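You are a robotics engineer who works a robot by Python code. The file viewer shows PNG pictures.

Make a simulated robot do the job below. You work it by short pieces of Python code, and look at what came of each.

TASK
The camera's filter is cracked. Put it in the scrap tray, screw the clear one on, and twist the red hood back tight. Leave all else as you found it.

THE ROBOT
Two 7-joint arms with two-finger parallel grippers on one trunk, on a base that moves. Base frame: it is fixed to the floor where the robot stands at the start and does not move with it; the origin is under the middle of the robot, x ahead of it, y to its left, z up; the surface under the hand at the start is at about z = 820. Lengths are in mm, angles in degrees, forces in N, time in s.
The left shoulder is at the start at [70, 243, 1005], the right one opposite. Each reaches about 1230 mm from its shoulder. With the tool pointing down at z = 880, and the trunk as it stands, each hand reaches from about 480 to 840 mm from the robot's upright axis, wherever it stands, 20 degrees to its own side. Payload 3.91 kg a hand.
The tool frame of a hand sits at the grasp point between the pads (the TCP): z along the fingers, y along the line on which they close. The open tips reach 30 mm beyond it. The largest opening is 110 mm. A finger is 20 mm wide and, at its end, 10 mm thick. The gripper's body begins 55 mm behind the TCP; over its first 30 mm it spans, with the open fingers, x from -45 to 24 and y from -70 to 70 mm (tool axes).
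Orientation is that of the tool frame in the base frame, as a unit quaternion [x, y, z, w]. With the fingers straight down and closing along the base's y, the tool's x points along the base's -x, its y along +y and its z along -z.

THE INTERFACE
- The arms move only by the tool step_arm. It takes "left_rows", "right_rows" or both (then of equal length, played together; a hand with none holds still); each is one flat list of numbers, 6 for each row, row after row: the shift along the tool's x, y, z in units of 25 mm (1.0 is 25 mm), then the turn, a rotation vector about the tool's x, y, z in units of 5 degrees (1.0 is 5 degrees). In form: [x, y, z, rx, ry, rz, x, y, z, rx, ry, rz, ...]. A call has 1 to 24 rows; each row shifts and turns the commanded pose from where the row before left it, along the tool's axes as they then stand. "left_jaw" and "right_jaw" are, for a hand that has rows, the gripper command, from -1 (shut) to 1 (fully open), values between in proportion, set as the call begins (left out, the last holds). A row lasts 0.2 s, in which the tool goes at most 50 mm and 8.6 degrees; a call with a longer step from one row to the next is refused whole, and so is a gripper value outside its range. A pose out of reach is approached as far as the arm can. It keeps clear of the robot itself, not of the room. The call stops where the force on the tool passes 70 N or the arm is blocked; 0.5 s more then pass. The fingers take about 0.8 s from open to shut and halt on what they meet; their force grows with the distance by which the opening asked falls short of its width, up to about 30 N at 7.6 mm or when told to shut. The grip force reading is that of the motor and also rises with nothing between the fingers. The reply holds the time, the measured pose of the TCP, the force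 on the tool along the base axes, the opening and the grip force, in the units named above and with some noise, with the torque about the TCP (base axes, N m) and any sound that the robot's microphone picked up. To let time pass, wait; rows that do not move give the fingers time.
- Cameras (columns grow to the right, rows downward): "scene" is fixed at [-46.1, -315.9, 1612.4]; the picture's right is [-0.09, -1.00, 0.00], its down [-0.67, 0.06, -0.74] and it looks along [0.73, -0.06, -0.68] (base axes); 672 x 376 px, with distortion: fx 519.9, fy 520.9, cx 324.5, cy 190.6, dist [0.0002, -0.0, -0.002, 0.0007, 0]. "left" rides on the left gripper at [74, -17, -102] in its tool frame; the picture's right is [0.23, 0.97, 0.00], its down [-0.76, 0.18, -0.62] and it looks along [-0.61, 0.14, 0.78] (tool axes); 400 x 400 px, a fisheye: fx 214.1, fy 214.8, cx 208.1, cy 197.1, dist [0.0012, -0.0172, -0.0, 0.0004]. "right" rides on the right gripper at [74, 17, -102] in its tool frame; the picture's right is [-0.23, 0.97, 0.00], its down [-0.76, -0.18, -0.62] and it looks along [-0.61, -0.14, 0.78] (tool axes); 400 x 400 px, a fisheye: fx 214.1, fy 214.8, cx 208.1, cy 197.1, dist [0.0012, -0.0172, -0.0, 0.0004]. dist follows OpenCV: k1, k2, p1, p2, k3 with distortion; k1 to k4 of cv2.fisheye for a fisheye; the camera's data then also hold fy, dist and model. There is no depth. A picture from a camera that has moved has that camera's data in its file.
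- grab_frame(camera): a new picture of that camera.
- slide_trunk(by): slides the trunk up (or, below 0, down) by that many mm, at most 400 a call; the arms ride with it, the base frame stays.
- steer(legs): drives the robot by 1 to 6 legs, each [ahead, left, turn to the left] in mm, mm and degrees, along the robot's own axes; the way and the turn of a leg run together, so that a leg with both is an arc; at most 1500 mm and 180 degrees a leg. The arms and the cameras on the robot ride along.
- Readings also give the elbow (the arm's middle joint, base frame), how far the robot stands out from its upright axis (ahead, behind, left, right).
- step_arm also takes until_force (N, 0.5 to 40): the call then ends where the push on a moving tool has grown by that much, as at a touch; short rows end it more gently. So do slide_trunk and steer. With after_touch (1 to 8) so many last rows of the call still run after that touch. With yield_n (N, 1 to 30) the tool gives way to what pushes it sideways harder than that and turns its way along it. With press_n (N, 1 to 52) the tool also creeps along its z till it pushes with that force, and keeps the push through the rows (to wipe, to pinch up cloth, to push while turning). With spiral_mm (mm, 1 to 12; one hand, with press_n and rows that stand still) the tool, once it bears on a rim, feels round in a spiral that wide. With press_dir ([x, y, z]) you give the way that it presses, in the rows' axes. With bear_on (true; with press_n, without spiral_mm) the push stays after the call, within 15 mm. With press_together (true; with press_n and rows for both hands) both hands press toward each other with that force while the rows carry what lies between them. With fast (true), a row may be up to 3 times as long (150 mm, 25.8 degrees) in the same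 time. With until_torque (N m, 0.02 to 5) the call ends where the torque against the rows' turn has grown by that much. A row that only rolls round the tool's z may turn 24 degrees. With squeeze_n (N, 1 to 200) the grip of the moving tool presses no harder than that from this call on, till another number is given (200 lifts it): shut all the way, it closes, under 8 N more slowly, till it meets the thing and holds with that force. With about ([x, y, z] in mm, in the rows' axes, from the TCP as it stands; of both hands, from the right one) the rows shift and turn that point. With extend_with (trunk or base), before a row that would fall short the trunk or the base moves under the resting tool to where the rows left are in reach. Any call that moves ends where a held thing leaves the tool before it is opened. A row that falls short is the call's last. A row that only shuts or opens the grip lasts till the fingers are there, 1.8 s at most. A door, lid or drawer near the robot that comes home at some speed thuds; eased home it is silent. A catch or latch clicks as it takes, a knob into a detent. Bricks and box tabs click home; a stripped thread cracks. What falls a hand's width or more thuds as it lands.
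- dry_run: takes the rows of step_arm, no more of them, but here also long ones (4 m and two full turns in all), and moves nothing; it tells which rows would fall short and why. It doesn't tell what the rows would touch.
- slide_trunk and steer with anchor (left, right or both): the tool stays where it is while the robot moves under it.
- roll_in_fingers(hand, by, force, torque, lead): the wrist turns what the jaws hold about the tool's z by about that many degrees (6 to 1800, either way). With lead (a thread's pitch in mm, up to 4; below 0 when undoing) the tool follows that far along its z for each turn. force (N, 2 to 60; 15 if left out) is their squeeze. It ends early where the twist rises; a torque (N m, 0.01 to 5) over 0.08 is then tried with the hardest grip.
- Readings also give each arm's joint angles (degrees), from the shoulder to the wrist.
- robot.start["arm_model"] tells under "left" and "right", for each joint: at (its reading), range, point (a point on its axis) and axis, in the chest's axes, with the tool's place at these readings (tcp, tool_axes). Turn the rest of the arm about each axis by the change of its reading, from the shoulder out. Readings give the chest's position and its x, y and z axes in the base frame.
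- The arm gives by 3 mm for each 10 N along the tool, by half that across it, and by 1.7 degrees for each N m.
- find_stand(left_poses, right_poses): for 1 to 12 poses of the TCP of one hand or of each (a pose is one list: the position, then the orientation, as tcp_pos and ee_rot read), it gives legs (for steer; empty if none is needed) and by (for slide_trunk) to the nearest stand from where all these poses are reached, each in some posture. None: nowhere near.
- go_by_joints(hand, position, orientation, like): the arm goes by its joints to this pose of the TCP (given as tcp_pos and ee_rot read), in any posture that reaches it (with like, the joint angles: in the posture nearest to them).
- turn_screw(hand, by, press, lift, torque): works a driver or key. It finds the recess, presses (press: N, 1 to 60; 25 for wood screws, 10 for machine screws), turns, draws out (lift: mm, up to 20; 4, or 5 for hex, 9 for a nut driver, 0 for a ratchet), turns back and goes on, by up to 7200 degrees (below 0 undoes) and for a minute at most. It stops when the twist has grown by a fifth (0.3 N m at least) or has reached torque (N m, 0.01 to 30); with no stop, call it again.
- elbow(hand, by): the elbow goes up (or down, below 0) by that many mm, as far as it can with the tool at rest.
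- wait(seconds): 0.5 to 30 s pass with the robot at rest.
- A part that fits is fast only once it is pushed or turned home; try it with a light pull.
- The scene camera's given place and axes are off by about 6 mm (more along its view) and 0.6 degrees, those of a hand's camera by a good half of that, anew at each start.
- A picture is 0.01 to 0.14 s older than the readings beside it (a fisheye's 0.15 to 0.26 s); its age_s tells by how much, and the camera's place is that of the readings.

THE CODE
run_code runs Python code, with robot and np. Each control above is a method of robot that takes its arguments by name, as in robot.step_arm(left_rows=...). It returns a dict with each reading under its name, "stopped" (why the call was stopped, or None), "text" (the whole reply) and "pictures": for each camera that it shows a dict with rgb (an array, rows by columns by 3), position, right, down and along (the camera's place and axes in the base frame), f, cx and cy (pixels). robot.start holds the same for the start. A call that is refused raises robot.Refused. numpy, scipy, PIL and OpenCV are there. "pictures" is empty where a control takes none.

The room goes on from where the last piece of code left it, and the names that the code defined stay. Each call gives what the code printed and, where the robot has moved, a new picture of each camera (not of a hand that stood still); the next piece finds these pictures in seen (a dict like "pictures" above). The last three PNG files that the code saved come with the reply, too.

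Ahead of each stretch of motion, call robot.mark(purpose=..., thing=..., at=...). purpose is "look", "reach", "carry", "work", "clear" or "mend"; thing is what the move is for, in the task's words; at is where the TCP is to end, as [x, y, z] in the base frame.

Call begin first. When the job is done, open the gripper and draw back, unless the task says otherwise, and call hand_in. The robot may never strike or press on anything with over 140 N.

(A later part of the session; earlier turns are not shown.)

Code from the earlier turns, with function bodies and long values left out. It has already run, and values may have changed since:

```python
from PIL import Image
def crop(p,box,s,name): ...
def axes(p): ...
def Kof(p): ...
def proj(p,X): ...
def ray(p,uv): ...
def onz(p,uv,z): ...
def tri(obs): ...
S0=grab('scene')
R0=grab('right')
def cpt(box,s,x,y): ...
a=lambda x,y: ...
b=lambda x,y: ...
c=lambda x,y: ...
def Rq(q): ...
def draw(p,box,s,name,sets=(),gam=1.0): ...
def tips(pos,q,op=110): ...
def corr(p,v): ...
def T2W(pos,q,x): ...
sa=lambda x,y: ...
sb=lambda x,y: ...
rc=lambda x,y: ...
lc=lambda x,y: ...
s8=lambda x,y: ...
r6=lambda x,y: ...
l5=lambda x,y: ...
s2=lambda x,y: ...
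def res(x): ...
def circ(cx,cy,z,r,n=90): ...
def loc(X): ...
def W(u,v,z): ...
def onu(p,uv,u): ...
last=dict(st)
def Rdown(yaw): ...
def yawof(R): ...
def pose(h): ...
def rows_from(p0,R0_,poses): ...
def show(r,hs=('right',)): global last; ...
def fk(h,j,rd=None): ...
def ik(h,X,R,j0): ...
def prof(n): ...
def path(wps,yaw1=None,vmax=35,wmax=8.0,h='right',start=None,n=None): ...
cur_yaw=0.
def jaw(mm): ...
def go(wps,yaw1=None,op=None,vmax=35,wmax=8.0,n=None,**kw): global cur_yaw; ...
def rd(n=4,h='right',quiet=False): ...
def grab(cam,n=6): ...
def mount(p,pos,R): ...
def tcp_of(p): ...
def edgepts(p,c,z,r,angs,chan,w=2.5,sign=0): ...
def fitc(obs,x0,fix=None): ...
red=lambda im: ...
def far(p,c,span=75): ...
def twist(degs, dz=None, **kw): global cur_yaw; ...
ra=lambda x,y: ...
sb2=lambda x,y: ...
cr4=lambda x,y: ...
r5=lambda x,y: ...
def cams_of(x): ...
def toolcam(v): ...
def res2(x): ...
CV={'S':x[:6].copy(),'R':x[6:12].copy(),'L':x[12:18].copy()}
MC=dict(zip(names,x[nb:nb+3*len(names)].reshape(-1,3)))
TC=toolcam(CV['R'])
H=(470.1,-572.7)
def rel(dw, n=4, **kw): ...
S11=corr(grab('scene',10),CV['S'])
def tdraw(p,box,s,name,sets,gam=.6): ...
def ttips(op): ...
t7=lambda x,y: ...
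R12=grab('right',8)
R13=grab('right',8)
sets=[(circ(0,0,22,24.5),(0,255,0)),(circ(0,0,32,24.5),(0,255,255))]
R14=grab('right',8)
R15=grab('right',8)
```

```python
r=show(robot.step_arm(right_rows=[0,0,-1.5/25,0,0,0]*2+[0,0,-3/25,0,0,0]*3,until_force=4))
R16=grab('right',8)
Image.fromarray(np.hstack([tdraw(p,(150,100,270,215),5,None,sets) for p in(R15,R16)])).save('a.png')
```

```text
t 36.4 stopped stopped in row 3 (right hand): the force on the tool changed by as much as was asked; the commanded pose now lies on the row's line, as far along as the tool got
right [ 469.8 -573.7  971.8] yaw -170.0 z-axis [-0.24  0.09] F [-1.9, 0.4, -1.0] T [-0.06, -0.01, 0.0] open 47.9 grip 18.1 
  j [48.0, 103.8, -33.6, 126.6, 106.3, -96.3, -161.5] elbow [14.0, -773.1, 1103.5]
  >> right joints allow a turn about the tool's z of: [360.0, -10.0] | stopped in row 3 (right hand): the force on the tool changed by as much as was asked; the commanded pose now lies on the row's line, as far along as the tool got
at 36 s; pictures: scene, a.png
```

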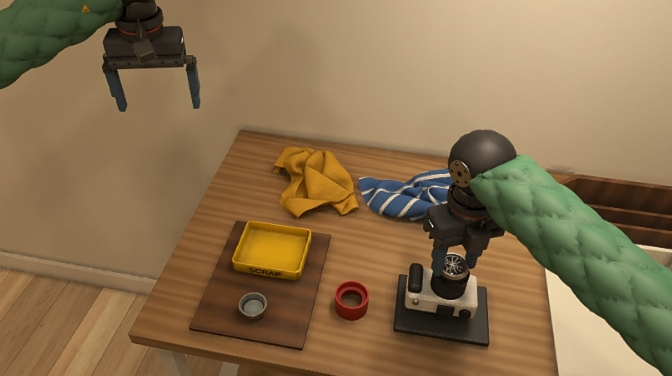

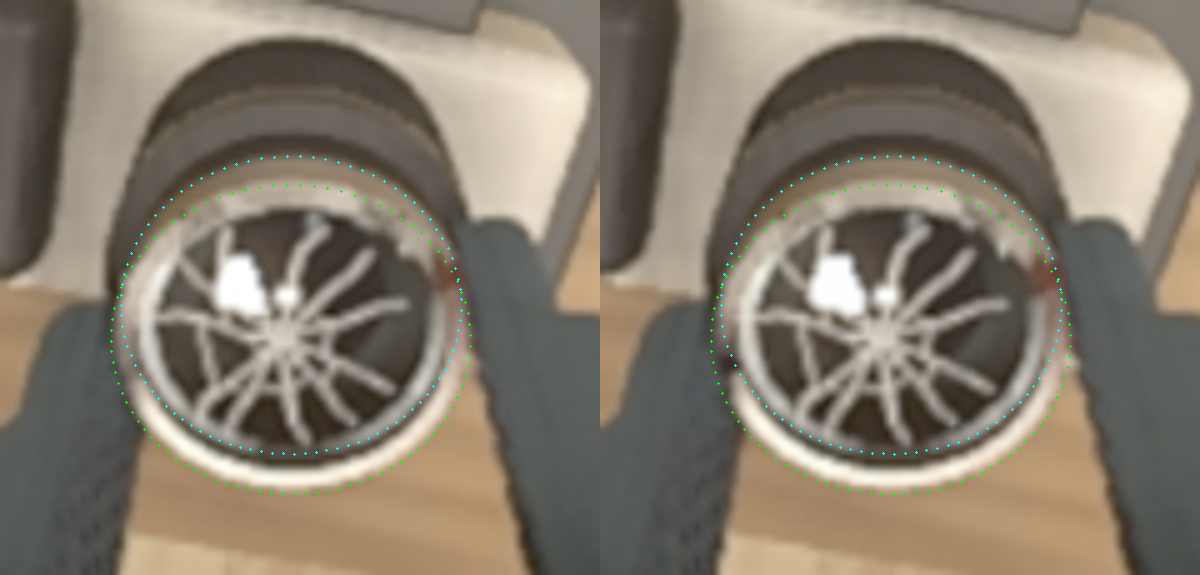

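```python
def strokes(total,top=23):
    s=np.sign(total); n=2
    while True:
        d=np.diff(np.r_[0,prof(n)])*abs(total)
        if d.max()<=top: return list(s*d)
        n+=1
r=show(robot.step_arm(right_rows=[0]*6,right_jaw=jaw(58)))
r=twist(strokes(325))
R17=grab('right',8)
Image.fromarray(np.hstack([tdraw(p,(150,100,270,215),5,None,sets) for p in(R16,R17)])).save('a.png'); print(cur_yaw)
```

```text
t 37.0 stopped None
right [ 467.6 -572.7  971.2] yaw -169.9 z-axis [0.22 0.13] F [0.2, -0.2, -0.2] T [-0.01, -0.03, 0.01] open 57.5 grip 0.1 
  j [48.1, 104.1, -33.8, 126.7, 106.3, -95.9, -161.7] elbow [7.8, -770.1, 1102.2]
  >> right joints allow a turn about the tool's z of: [360.0, -10.0]
t 41.0 stopped None
right [ 470.1 -572.8  972.4] yaw -135.1 z-axis [0.11 0.04] F [-0.3, -0.2, -1.1] T [0.06, -0.01, -0.02] open 57.5 grip 0.0 
  j [16.3, 132.6, -23.8, 126.5, 123.4, -65.4, 149.1] elbow [3.3, -650.5, 1354.8]
  >> right joints allow a turn about the tool's z of: [30.0, -330.0]
-135.0
at 41 s; pictures: scene, right, a.png
```

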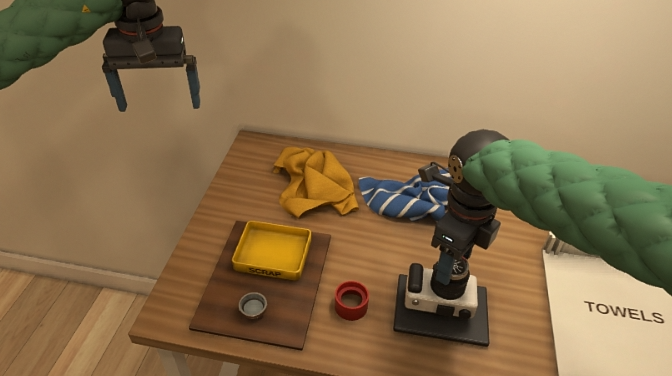

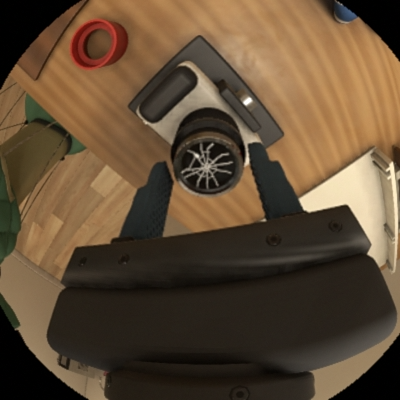

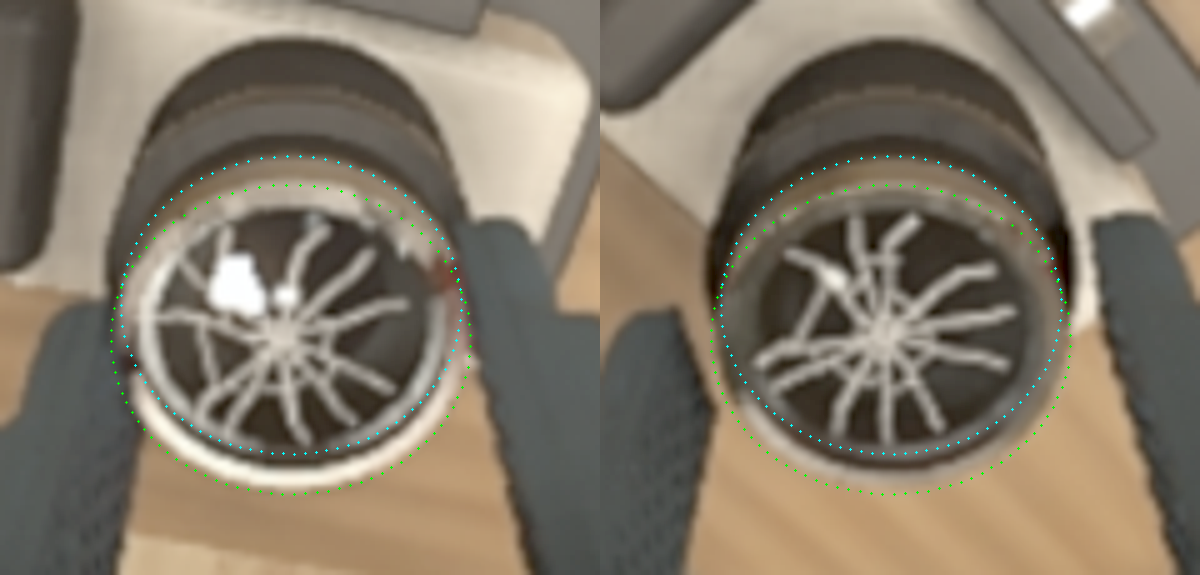

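```python
r=show(robot.step_arm(right_rows=[0,0,1/25,0,0,0]+[0]*6*3,right_jaw=-1,squeeze_n=18))
R18=grab('right',8)
r=twist(strokes(-160,22),until_torque=0.5,press_n=3,press_dir=[0,0,-1])
R19=grab('right',8)
Image.fromarray(np.hstack([tdraw(p,(150,100,270,215),5,None,sets) for p in(R18,R19)])).save('a.png'); print(cur_yaw)
```

```text
t 41.8 stopped None
right [ 469.3 -574.2  971. ] yaw -135.1 z-axis [-0.13  0.32] F [-0.6, 0.1, -0.4] T [-0.01, 0.01, 0.03] open 47.5 grip 16.4 
  j [16.1, 132.5, -23.7, 126.5, 123.5, -65.5, 149.1] elbow [3.9, -650.3, 1353.8]
  >> right joints allow a turn about the tool's z of: [30.0, -330.0]
t 44.7 stopped None
right [ 470.2 -572.6  971.6] yaw 25.4 z-axis [ 0.47 -0.01] F [5.2, 3.2, -1.8] T [0.03, -0.08, -0.01] open 47.5 grip 17.1 
  j [36.0, 110.3, -26.1, 126.8, 109.3, -88.6, 0.6] elbow [-3.7, -754.9, 1164.0]
  >> right joints allow a turn about the tool's z of: [190.0, -170.0]
25.0
at 45 s; pictures: scene, right, a.png
```

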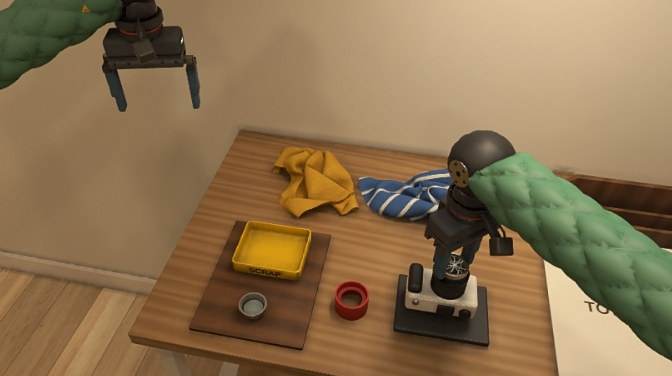

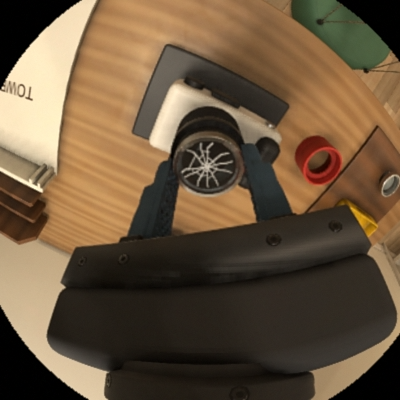

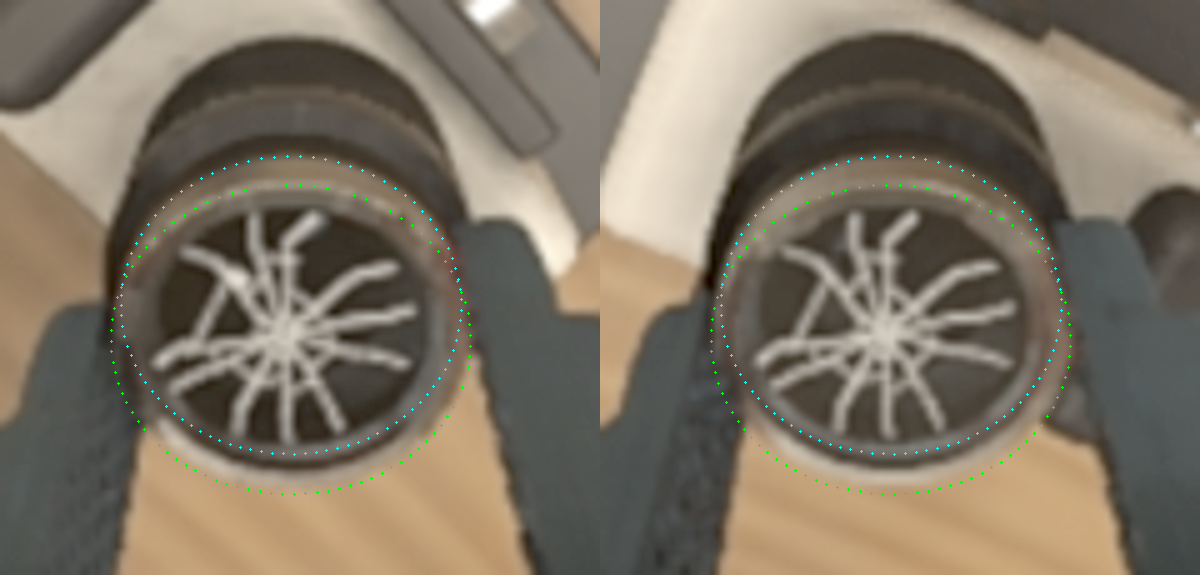

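```python
r=twist(strokes(-160,22),until_torque=0.5,press_n=3,press_dir=[0,0,-1])
R20=grab('right',8)
Image.fromarray(np.hstack([tdraw(p,(150,100,270,215),5,None,sets) for p in(R19,R20)])).save('a.png'); print(cur_yaw)
```

```text
t 47.6 stopped None
right [ 469.6 -573.2  971.4] yaw -174.8 z-axis [0. 0.] F [-1.4, 3.3, 0.0] T [0.18, -0.02, -0.03] open 47.5 grip 16.7 
  j [48.1, 103.8, -33.4, 126.6, 106.4, -96.6, -156.8] elbow [9.2, -772.0, 1096.6]
  >> right joints allow a turn about the tool's z of: [350.0, -10.0]
185.0
at 48 s; pictures: scene, right, a.png
```

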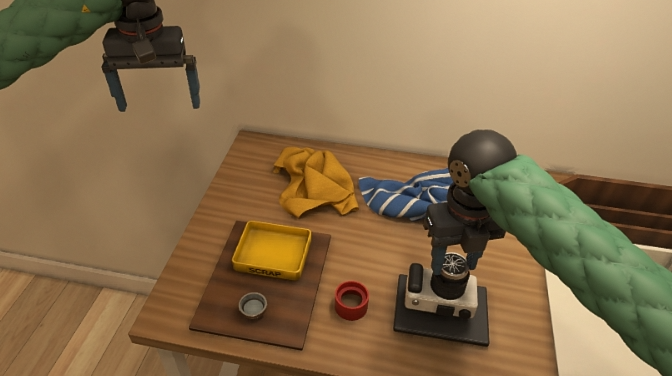

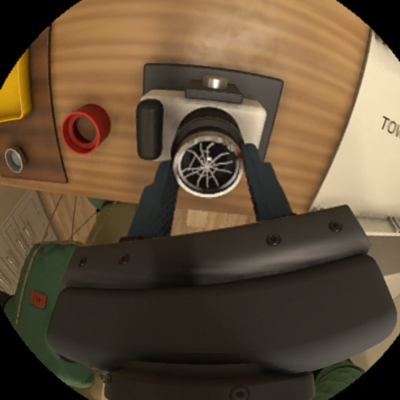

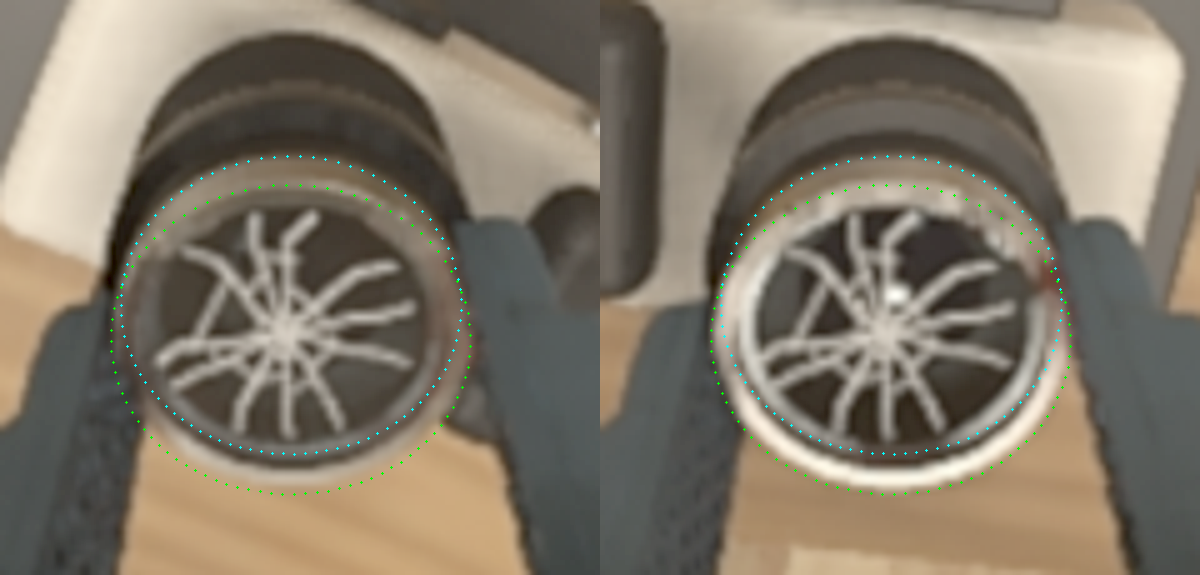

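```python
r=show(robot.step_arm(right_rows=[0,0,-1.5/25,0,0,0]*2+[0,0,-3/25,0,0,0]*3,until_force=4))
R21=grab('right',8)
Image.fromarray(np.hstack([tdraw(p,(150,100,270,215),5,None,sets) for p in(R20,R21)])).save('a.png')
```

```text
t 48.5 stopped stopped in row 2 (right hand): the force on the tool changed by as much as was asked; the commanded pose now lies on the row's line, as far along as the tool got
right [ 469.6 -573.2  971.4] yaw -174.8 z-axis [-0.12  0.11] F [-1.1, 0.6, -0.4] T [0.0, -0.02, 0.01] open 47.5 grip 16.9 
  j [48.1, 103.7, -33.2, 126.6, 106.4, -96.7, -156.8] elbow [9.1, -772.2, 1097.2]
  >> right joints allow a turn about the tool's z of: [350.0, -10.0] | stopped in row 2 (right hand): the force on the tool changed by as much as was asked; the commanded pose now lies on the row's line, as far along as the tool got
at 48 s; pictures: scene, a.png
```

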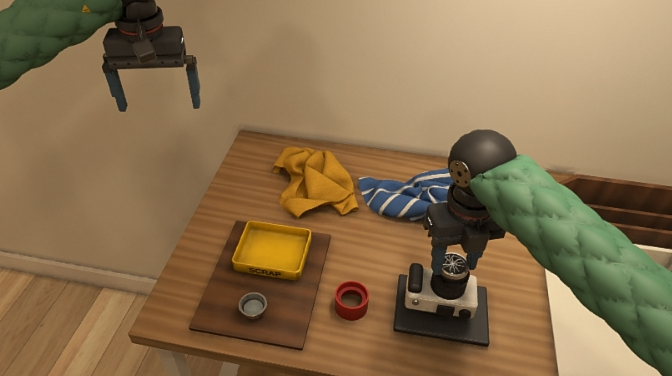

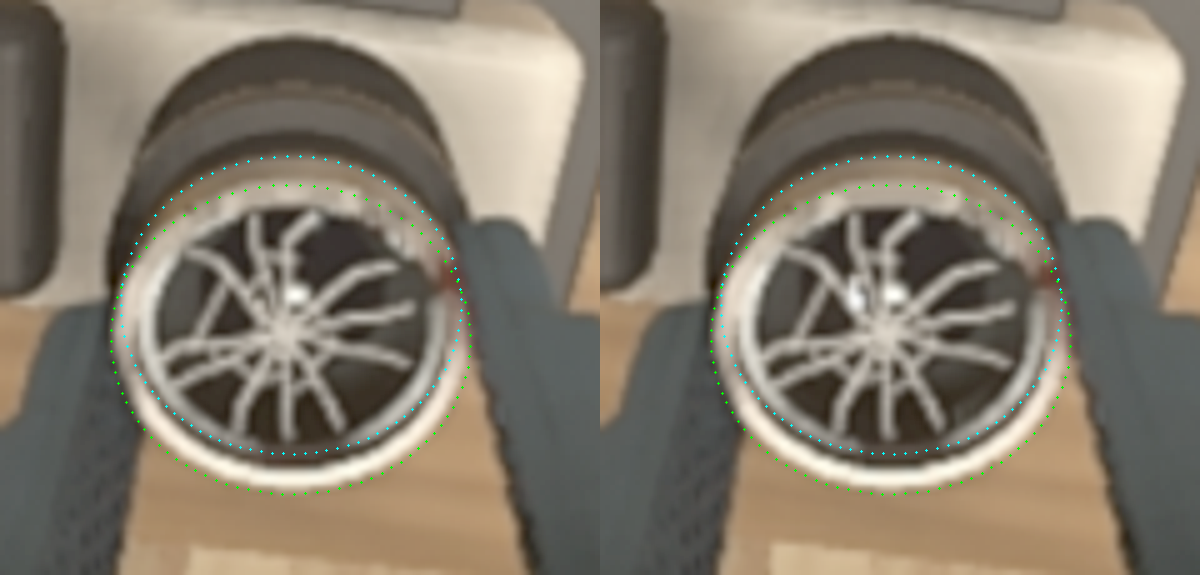

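```python
r=show(robot.step_arm(right_rows=[0]*6,right_jaw=jaw(58)))
r=twist(strokes(320))
R22=grab('right',8); S22=corr(grab('scene',10),CV['S'])
r=show(robot.step_arm(right_rows=[0,0,0.5/25,0,0,0]+[0]*6*3,right_jaw=-1,squeeze_n=18))
r=twist(strokes(-160,22),until_torque=0.5,press_n=3,press_dir=[0,0,-1])
R23=grab('right',8)
Image.fromarray(np.hstack([tdraw(p,(150,100,270,215),5,None,sets) for p in(R22,R23)])).save('a.png'); print(cur_yaw)
Image.fromarray(np.hstack([draw(p,(430,250,475,300),14,None,[],.5) for p in(S11,S22)])).save('b.png')
```

```text
t 49.0 stopped None
right [ 469.6 -572.9  971.7] yaw -175.2 z-axis [0.46 0.02] F [-0.4, 0.3, 0.6] T [-0.01, -0.02, 0.0] open 57.4 grip 0.1 
  j [48.2, 103.9, -33.4, 126.7, 106.3, -96.2, -156.3] elbow [10.0, -772.5, 1098.4]
  >> right joints allow a turn about the tool's z of: [350.0, -10.0]
t 52.9 stopped None
right [ 469.4 -573.4  971.4] yaw -135.1 z-axis [0.17 0.19] F [-0.3, -0.2, 0.2] T [0.02, -0.01, 0.03] open 57.4 grip 0.2 
  j [16.7, 132.4, -23.8, 126.6, 123.2, -65.5, 149.2] elbow [2.6, -651.6, 1352.3]
  >> right joints allow a turn about the tool's z of: [30.0, -330.0]
t 54.2 stopped None
right [ 469.7 -573.7  971.4] yaw -135.2 z-axis [0.06 0.15] F [-1.2, -1.1, 2.6] T [-0.06, -0.03, 0.0] open 47.7 grip 16.0 
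  j [16.5, 132.4, -23.6, 126.5, 123.3, -65.7, 149.3] elbow [3.6, -650.9, 1350.5]
  >> right joints allow a turn about the tool's z of: [30.0, -330.0]
t 57.2 stopped None
right [ 469.6 -572.2  978.1] yaw 25.0 z-axis [0.11 0.02] F [-0.5, 0.4, -0.9] T [-0.01, 0.03, 0.01] open 47.7 grip 16.4 
  j [36.0, 110.0, -25.2, 126.4, 109.7, -89.8, 1.2] elbow [-1.3, -755.6, 1156.3]
  >> right joints allow a turn about the tool's z of: [190.0, -170.0]
25.0
at 57 s; pictures: scene, right, a.png, b.png
```

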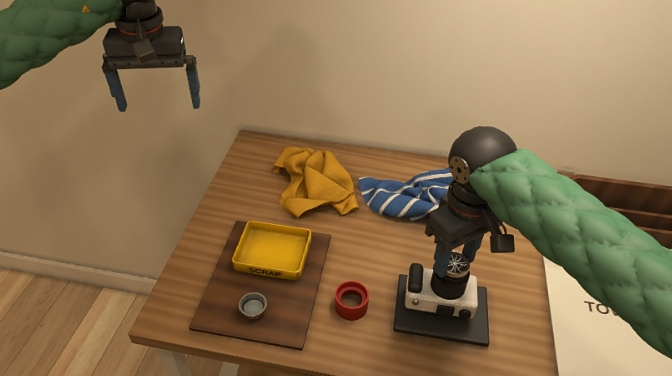

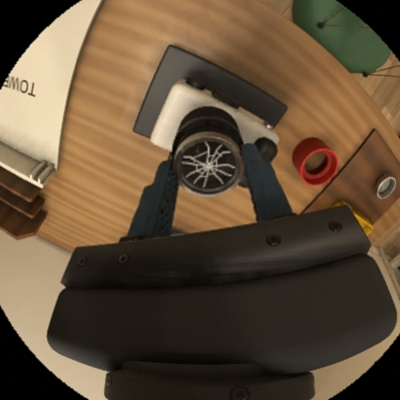

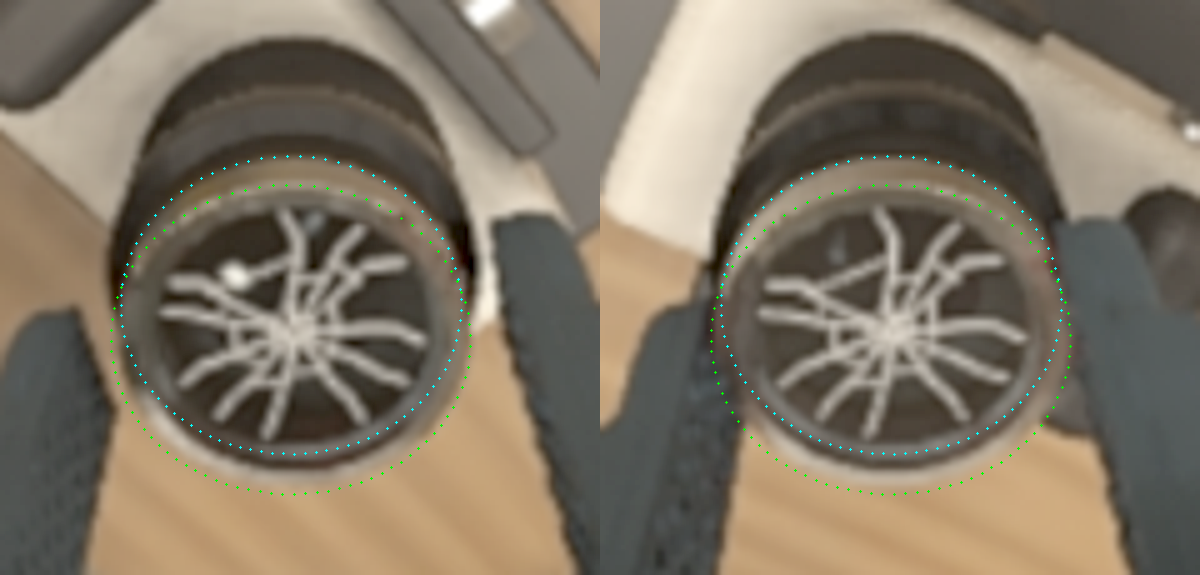

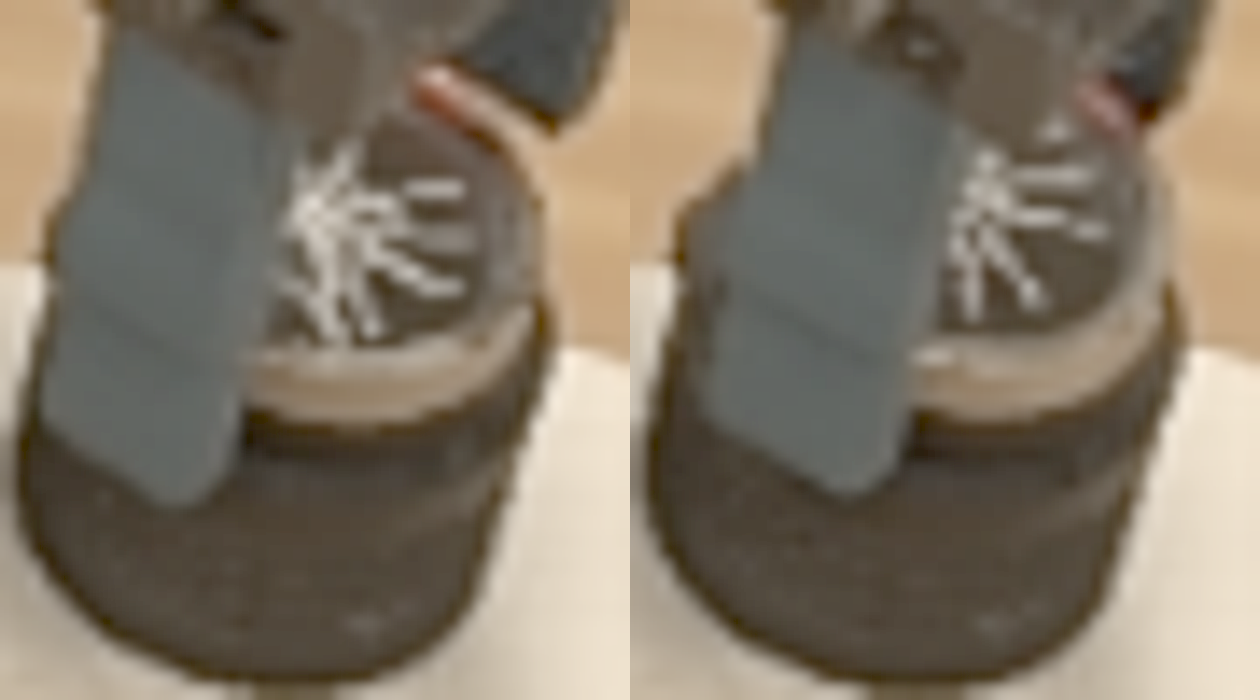

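```python
TR=np.mean([MC[k] for k in('tFL','tFR','tNL','tNR')],0); print(TR)
robot.mark(purpose='carry',thing='cracked filter',at=[TR[0],TR[1],858])
r=show(robot.step_arm(right_rows=[0,0,-4/25,0,0,0]*3,until_force=5))
R24=grab('right',8); S24=corr(grab('scene',10),CV['S'])
if not r['stopped']:
    wps=[(480,-550,1003),(540,-430,985),(603,-305,930),(TR[0],TR[1],872)]
    rows,_=path(wps,-15); d=robot.dry_run(right_rows=rows)['text']; print(len(rows)//6,d[:200])
    if 'every row' in d:
        r=go(wps,-15)
        R25=grab('right',8); S25=corr(grab('scene',10),CV['S'])
        _=draw(S24,(420,235,490,305),12,'a.png',[],.5)
        _=draw(R25,(100,0,340,240),4,'b.png',[],.7)
```

```text
[ 617.8  -278.94  852.  ]
t 58.1 stopped None
right [ 469.9 -572.4  989.3] yaw 24.8 z-axis [ 0.25 -0.06] F [-0.1, 0.9, 0.2] T [0.01, -0.01, -0.01] open 47.7 grip 16.5 
  j [35.9, 110.0, -23.8, 126.0, 110.5, -90.9, 1.3] elbow [-3.5, -756.7, 1160.3]
  >> right joints allow a turn about the tool's z of: [190.0, -170.0]
15 every row is in reach
t 61.8 stopped None
right [ 616.1 -277.1  871.6] yaw -14.9 z-axis [-0.21  0.14] F [0.4, -0.3, -1.0] T [-0.02, 0.02, -0.02] open 47.7 grip 16.6 
  j [-36.1, 133.9, 31.6, 125.7, 112.5, -60.8, 70.1] elbow [323.2, -618.7, 1296.5]
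  >> right joints allow a turn about the tool's z of: [110.0, -240.0]
at 62 s; pictures: scene, right, a.png, b.png
```

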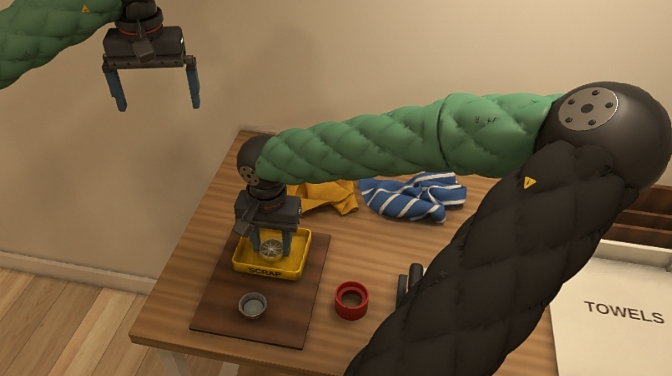

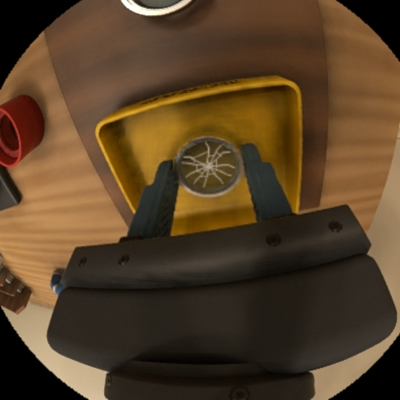

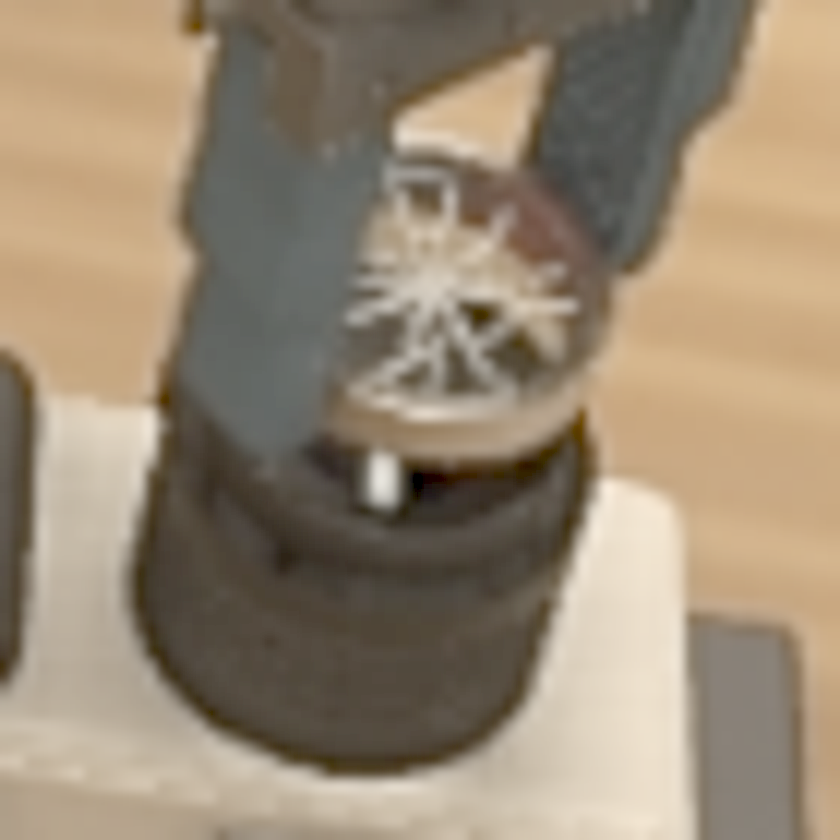

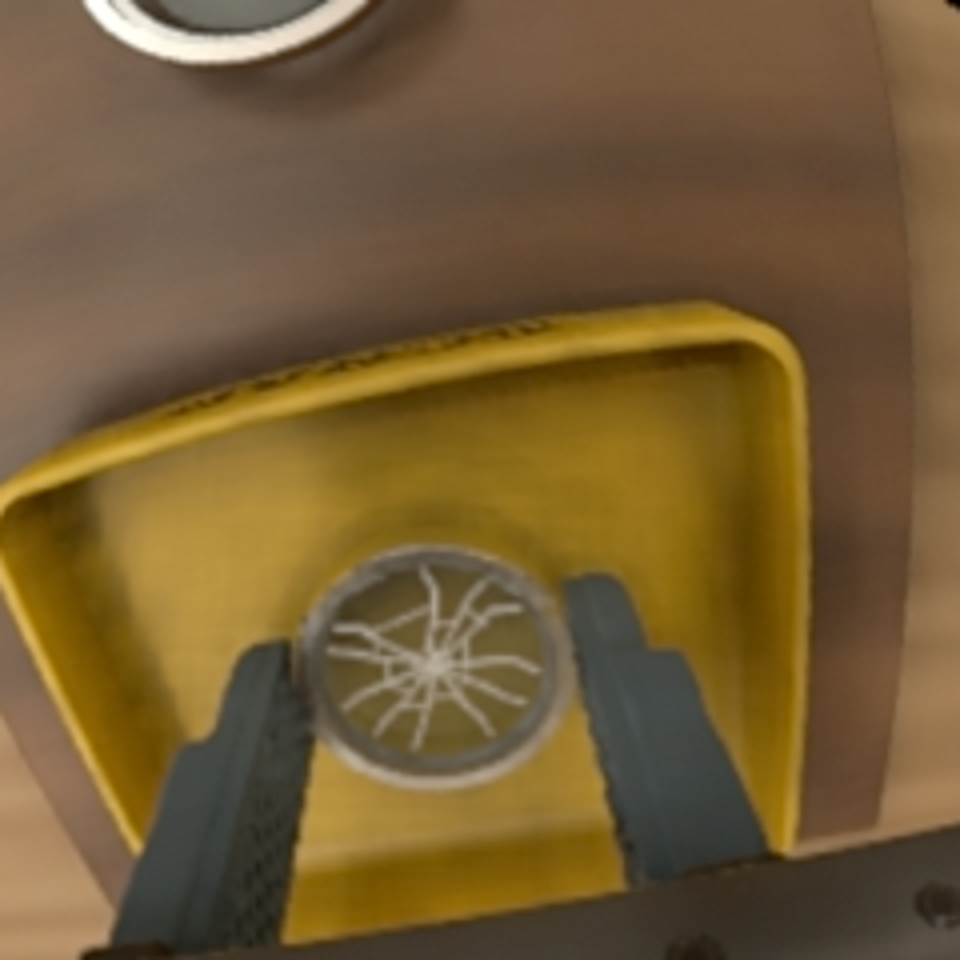

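```python
r=show(robot.step_arm(right_rows=[0,0,3/25,0,0,0]*2+[0,0,2/25,0,0,0]*8,until_force=3))
```

```text
t 63.3 stopped stopped in row 5 (right hand): the force on the tool changed by as much as was asked; the commanded pose now lies on the row's line, as far along as the tool got
right [ 617.5 -277.9  863.4] yaw -14.9 z-axis [0. 0.] F [0.1, -1.1, -0.2] T [0.0, -0.03, 0.0] open 47.7 grip 16.5 
  j [-36.6, 134.1, 31.3, 125.8, 111.8, -60.0, 70.5] elbow [329.7, -616.8, 1297.0]
  >> right joints allow a turn about the tool's z of: [110.0, -240.0] | stopped in row 5 (right hand): the force on the tool changed by as much as was asked; the commanded pose now lies on the row's line, as far along as the tool got
at 63 s; pictures: scene, right
```

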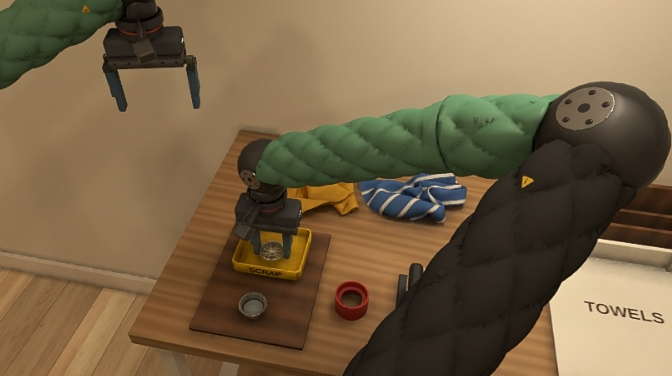

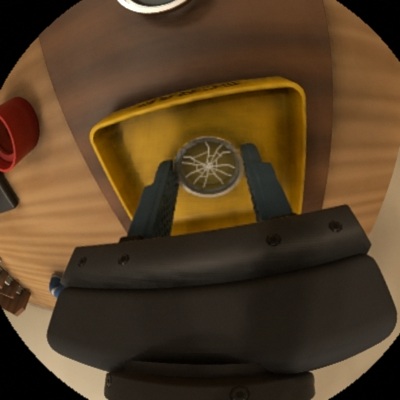

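```python
F=MC['filter'][:2].copy()
robot.mark(purpose='clear',thing='cracked filter',at=[615,-278,895])
r=show(robot.step_arm(right_rows=[0]*6,right_jaw=jaw(64)))
robot.mark(purpose='reach',thing='clear filter',at=[F[0],F[1],866])
wps=[(614,-277,892),(575,-266,915),(515,-248,908),(F[0],F[1],888)]
rows,_=path(wps,60); d=robot.dry_run(right_rows=rows)['text']; print(len(rows)//6,d[:200])
if 'every row' in d:
    r=go(wps,60)
    R26=grab('right',10); S26=corr(grab('scene',10),CV['S'])
    _=tdraw(R26,(150,85,280,200),8,'a.png',[(circ(0,0,44.5,24.3),(0,255,0))])
    _=draw(S26,(220,230,310,330),9,'b.png',[],.6)
```

```text
t 64.0 stopped None
right [ 616.6 -278.4  863. ] yaw -14.9 z-axis [-0.1   0.13] F [0.7, 0.7, -0.3] T [-0.01, 0.0, -0.02] open 63.5 grip 0.0 
  j [-36.6, 134.0, 31.2, 125.8, 111.8, -60.0, 70.4] elbow [328.8, -617.4, 1295.5]
  >> right joints allow a turn about the tool's z of: [110.0, -240.0]
13 every row is in reach
t 66.9 stopped None
right [ 493.3 -240.9  888.5] yaw 60.0 z-axis [ 0.06 -0.1 ] F [-0.5, 0.1, -0.4] T [-0.02, 0.02, 0.0] open 63.5 grip 0.1 
  j [-35.5, 126.0, 41.0, 140.7, 108.2, -68.0, 10.0] elbow [289.4, -664.7, 1262.3]
  >> right joints allow a turn about the tool's z of: [170.0, -180.0]
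at 67 s; pictures: scene, right, a.png, b.png
```

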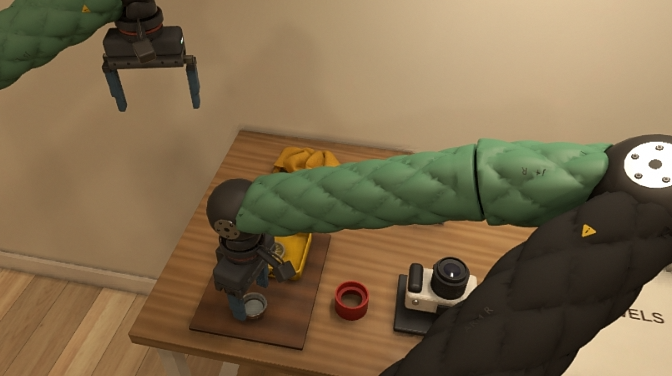

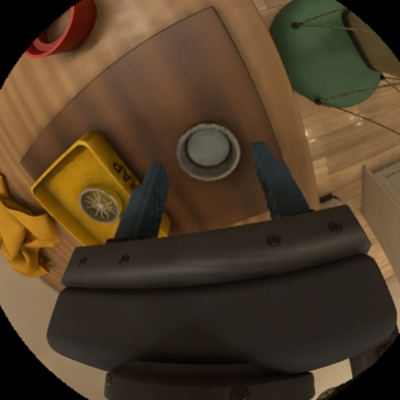

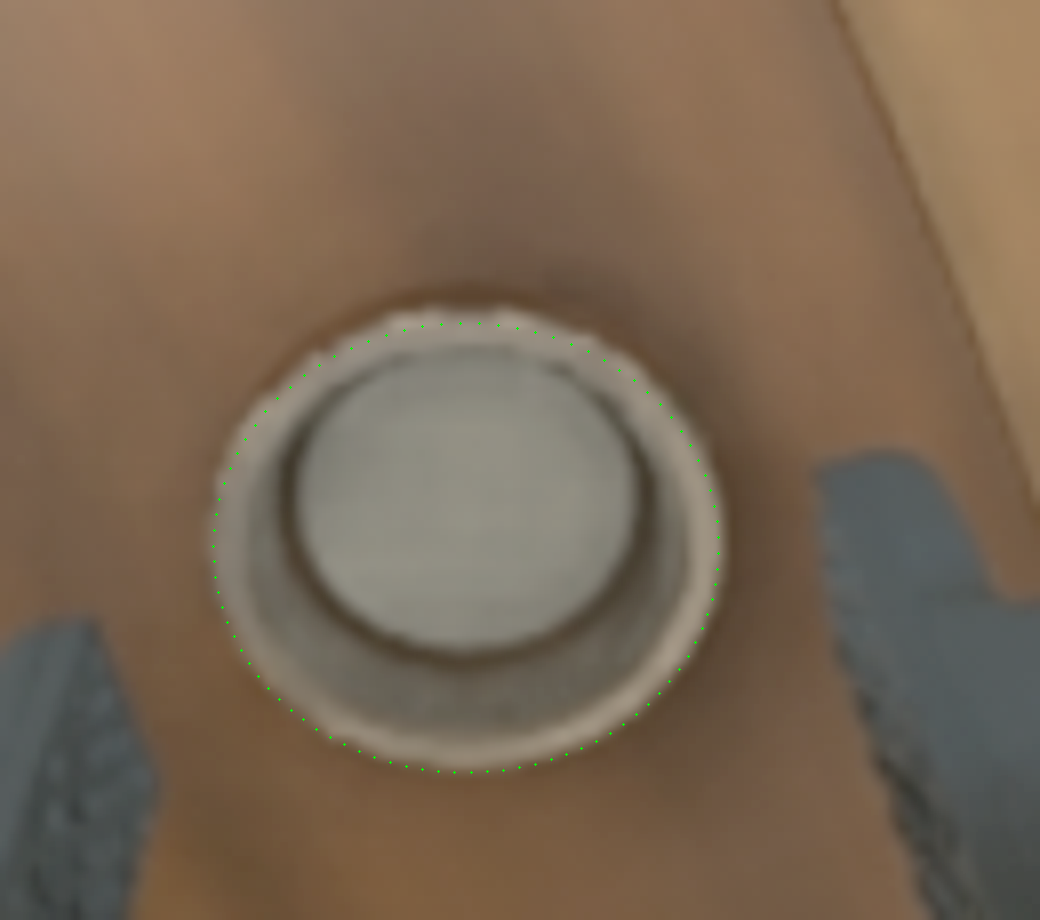

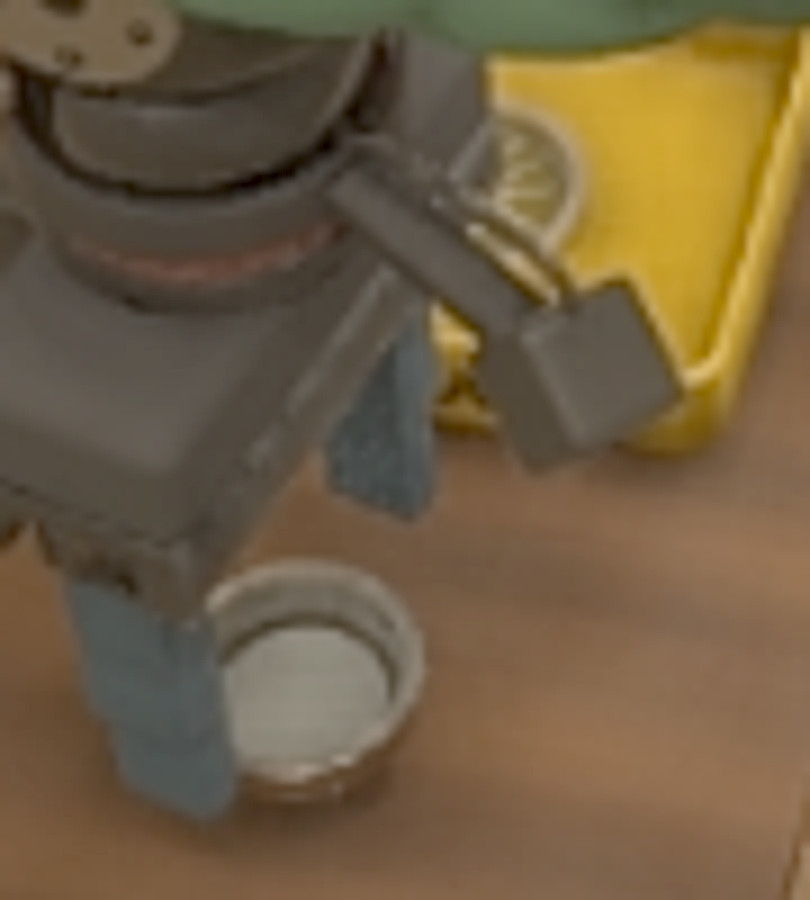

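```python
lum=lambda im: im.mean(2); blue=lambda im: im[...,2]
p26=dict(TC,rgb=R26['rgb'])
U26=edgepts(p26,(0.6,0),44.5,24.8,np.arange(0,360,5),blue,2.2,-1)
for z in (42,43,44,45): print(z,fitc([(p26,U26)],[0,0,z,24.5],{2:z}))
print('free',fitc([(p26,U26)],[0,0,44,24.5]))
# reference: the cracked filter while held (bright rim)
for nm in('R15','R20','R25'):
    p=dict(TC,rgb=globals()[nm]['rgb']); U=edgepts(p,(0,0),23,24.5,np.arange(125,236,4),blue,2,-1); print(nm,fitc([(p,U)],[0,0,23,24.5],{0:0,1:0,3:24.6}),fitc([(p,U)],[0,0,23,24.5],{2:22.5}))
obs=[]
for p,k in((S0,'S'),(R0,'R'),(R25,'R'),(R26,'R')):
    pc=corr(p,CV[k]); angs=np.arange(0,360,5); X=circ(*F,843.5,25,72); uv=proj(pc,X); angs=angs[uv[:,1]>3]
    U=edgepts(pc,F,843.5,24.8,angs,blue,3,-1); obs.append((pc,U)); print(len(U),fitc([(pc,U)],[*F,843.5,24.8],{2:843.5}))
print(fitc(obs,[*F,843.5,24.8])); print(tcp_of(R26)[0])
S26b=corr(S0,CV['S'])
sets=[(circ(*F,843.5,24.5),(0,255,0)),(circ(*F,833.5,24.5),(0,255,255)),(circ(*F,822,20),(255,255,0))]
Image.fromarray(np.hstack([draw(S26b,(230,285,276,331),14,None,s_,.5) for s_ in([],sets)])).save('a.png')
_=draw(corr(R25,CV['R']),(105,0,215,40),10,'b.png',sets,.5)
```

```text
42 (array([ 2.16,  0.53, 42.  , 24.09]), 0.16754646961814065)
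43 (array([ 1.66,  0.41, 43.  , 24.25]), 0.16870810462018043)
44 (array([ 1.17,  0.29, 44.  , 24.42]), 0.16986975046961478)
45 (array([ 0.67,  0.17, 45.  , 24.59]), 0.1710313659148599)
free (array([  73.57,   17.7 , -102.26,    0.  ]), 1.0502113211948038e-07)
R15 (array([ 0.  ,  0.  , 23.96, 24.6 ]), 0.15445832422063113) (array([ 0.3 ,  0.17, 22.5 , 23.84]), 0.13231881510975768)
R20 (array([ 0.  ,  0.  , 23.96, 24.6 ]), 0.1672373840897274) (array([ 0.18,  0.19, 22.5 , 23.73]), 0.13868776324985785)
R25 (array([ 0.  ,  0.  , 23.81, 24.6 ]), 0.13917244776856807) (array([ 0.64,  0.33, 22.5 , 24.24]), 0.11436969272443265)
72 (array([ 494.04, -241.21,  843.5 ,   24.71]), 0.29635795055422137)
72 (array([ 493.3 , -240.73,  843.5 ,   24.97]), 0.3379201019528776)
20 (array([ 492.46, -243.54,  843.5 ,   24.48]), 0.0734176480490225)
69 (array([ 492.54, -244.28,  843.5 ,   24.59]), 0.1848263044255228)
(array([ 492.93, -242.14,  844.9 ,   24.81]), 1.162525690734188)
[ 492.85 -243.14  887.76]
at 67 s; pictures: a.png, b.png
```

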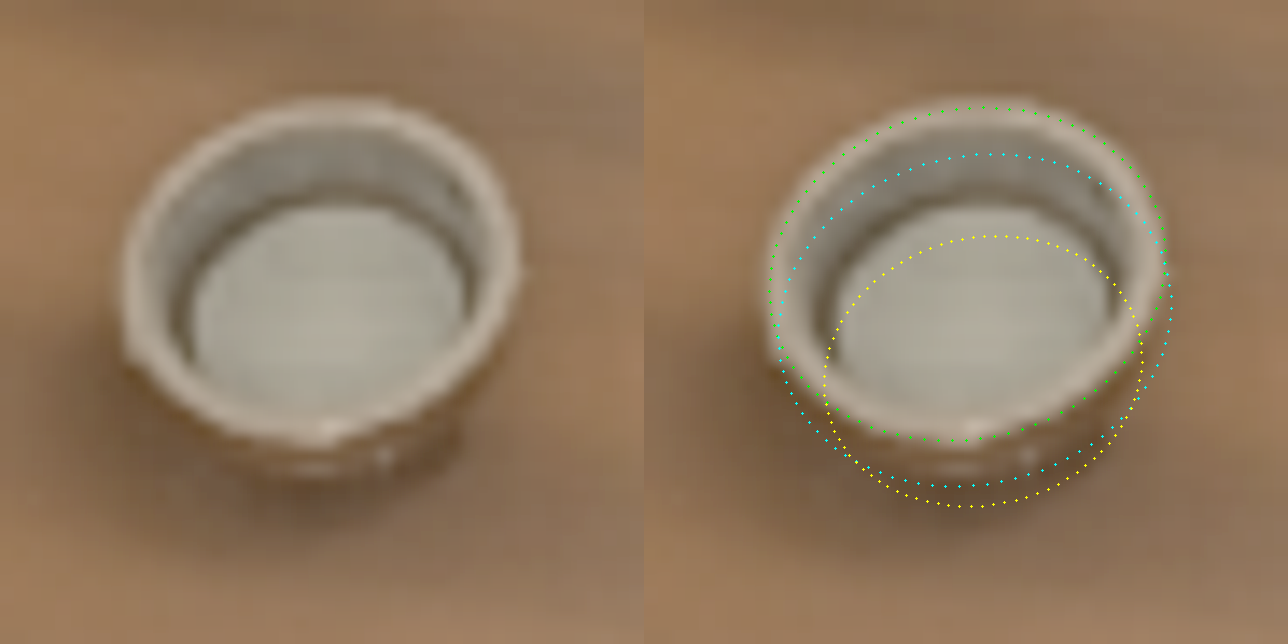

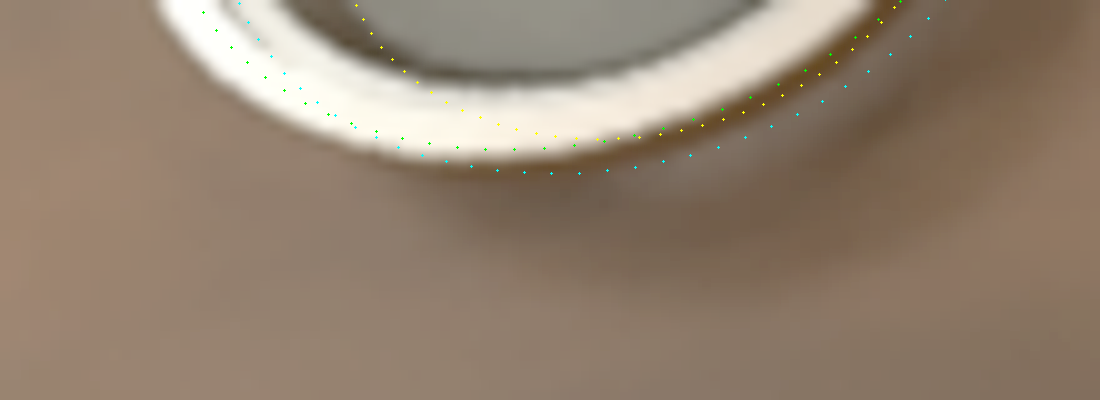

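```python
def trel(d,n=4,**kw):
    s=np.diff(np.r_[0,prof(n)]); rows=[]
    for k in s: rows+=list(np.array(d,float)*k/25)+[0,0,0]
    return show(robot.step_arm(right_rows=[float(v) for v in rows],**kw))
r=trel([0.9,0.2,22],n=4,right_jaw=jaw(60))
R27=grab('right',10); p27=dict(TC,rgb=R27['rgb'])
U27=edgepts(p27,(0,0),23,24.6,np.arange(0,360,5),blue,2.2,-1)
for z in (21,22,23,24): print(z,fitc([(p27,U27)],[0,0,z,24.5],{2:z}))
sets=[(circ(0,0,22,24.5),(0,255,0)),(circ(0,0,32,24.5),(0,255,255))]
Image.fromarray(np.hstack([tdraw(p,(150,100,270,215),5,None,sets) for p in(R25,R27)])).save('a.png')
```

```text
t 68.0 stopped None
right [ 492.2 -242.6  865.6] yaw 59.8 z-axis [-0.21  0.14] F [0.0, 0.9, 0.3] T [0.02, 0.0, -0.01] open 59.6 grip 0.0 
  j [-37.3, 126.5, 39.5, 141.0, 105.5, -66.1, 11.0] elbow [301.3, -662.1, 1254.2]
  >> right joints allow a turn about the tool's z of: [170.0, -180.0]
21 (array([ 0.53,  0.39, 21.  , 24.2 ]), 0.176165801904732)
22 (array([-0.06,  0.25, 22.  , 24.4 ]), 0.17759652622503166)
23 (array([-0.65,  0.11, 23.  , 24.59]), 0.1790270284090461)
24 (array([-1.25, -0.03, 24.  , 24.79]), 0.1804576098142702)
at 68 s; pictures: scene, right, a.png
```

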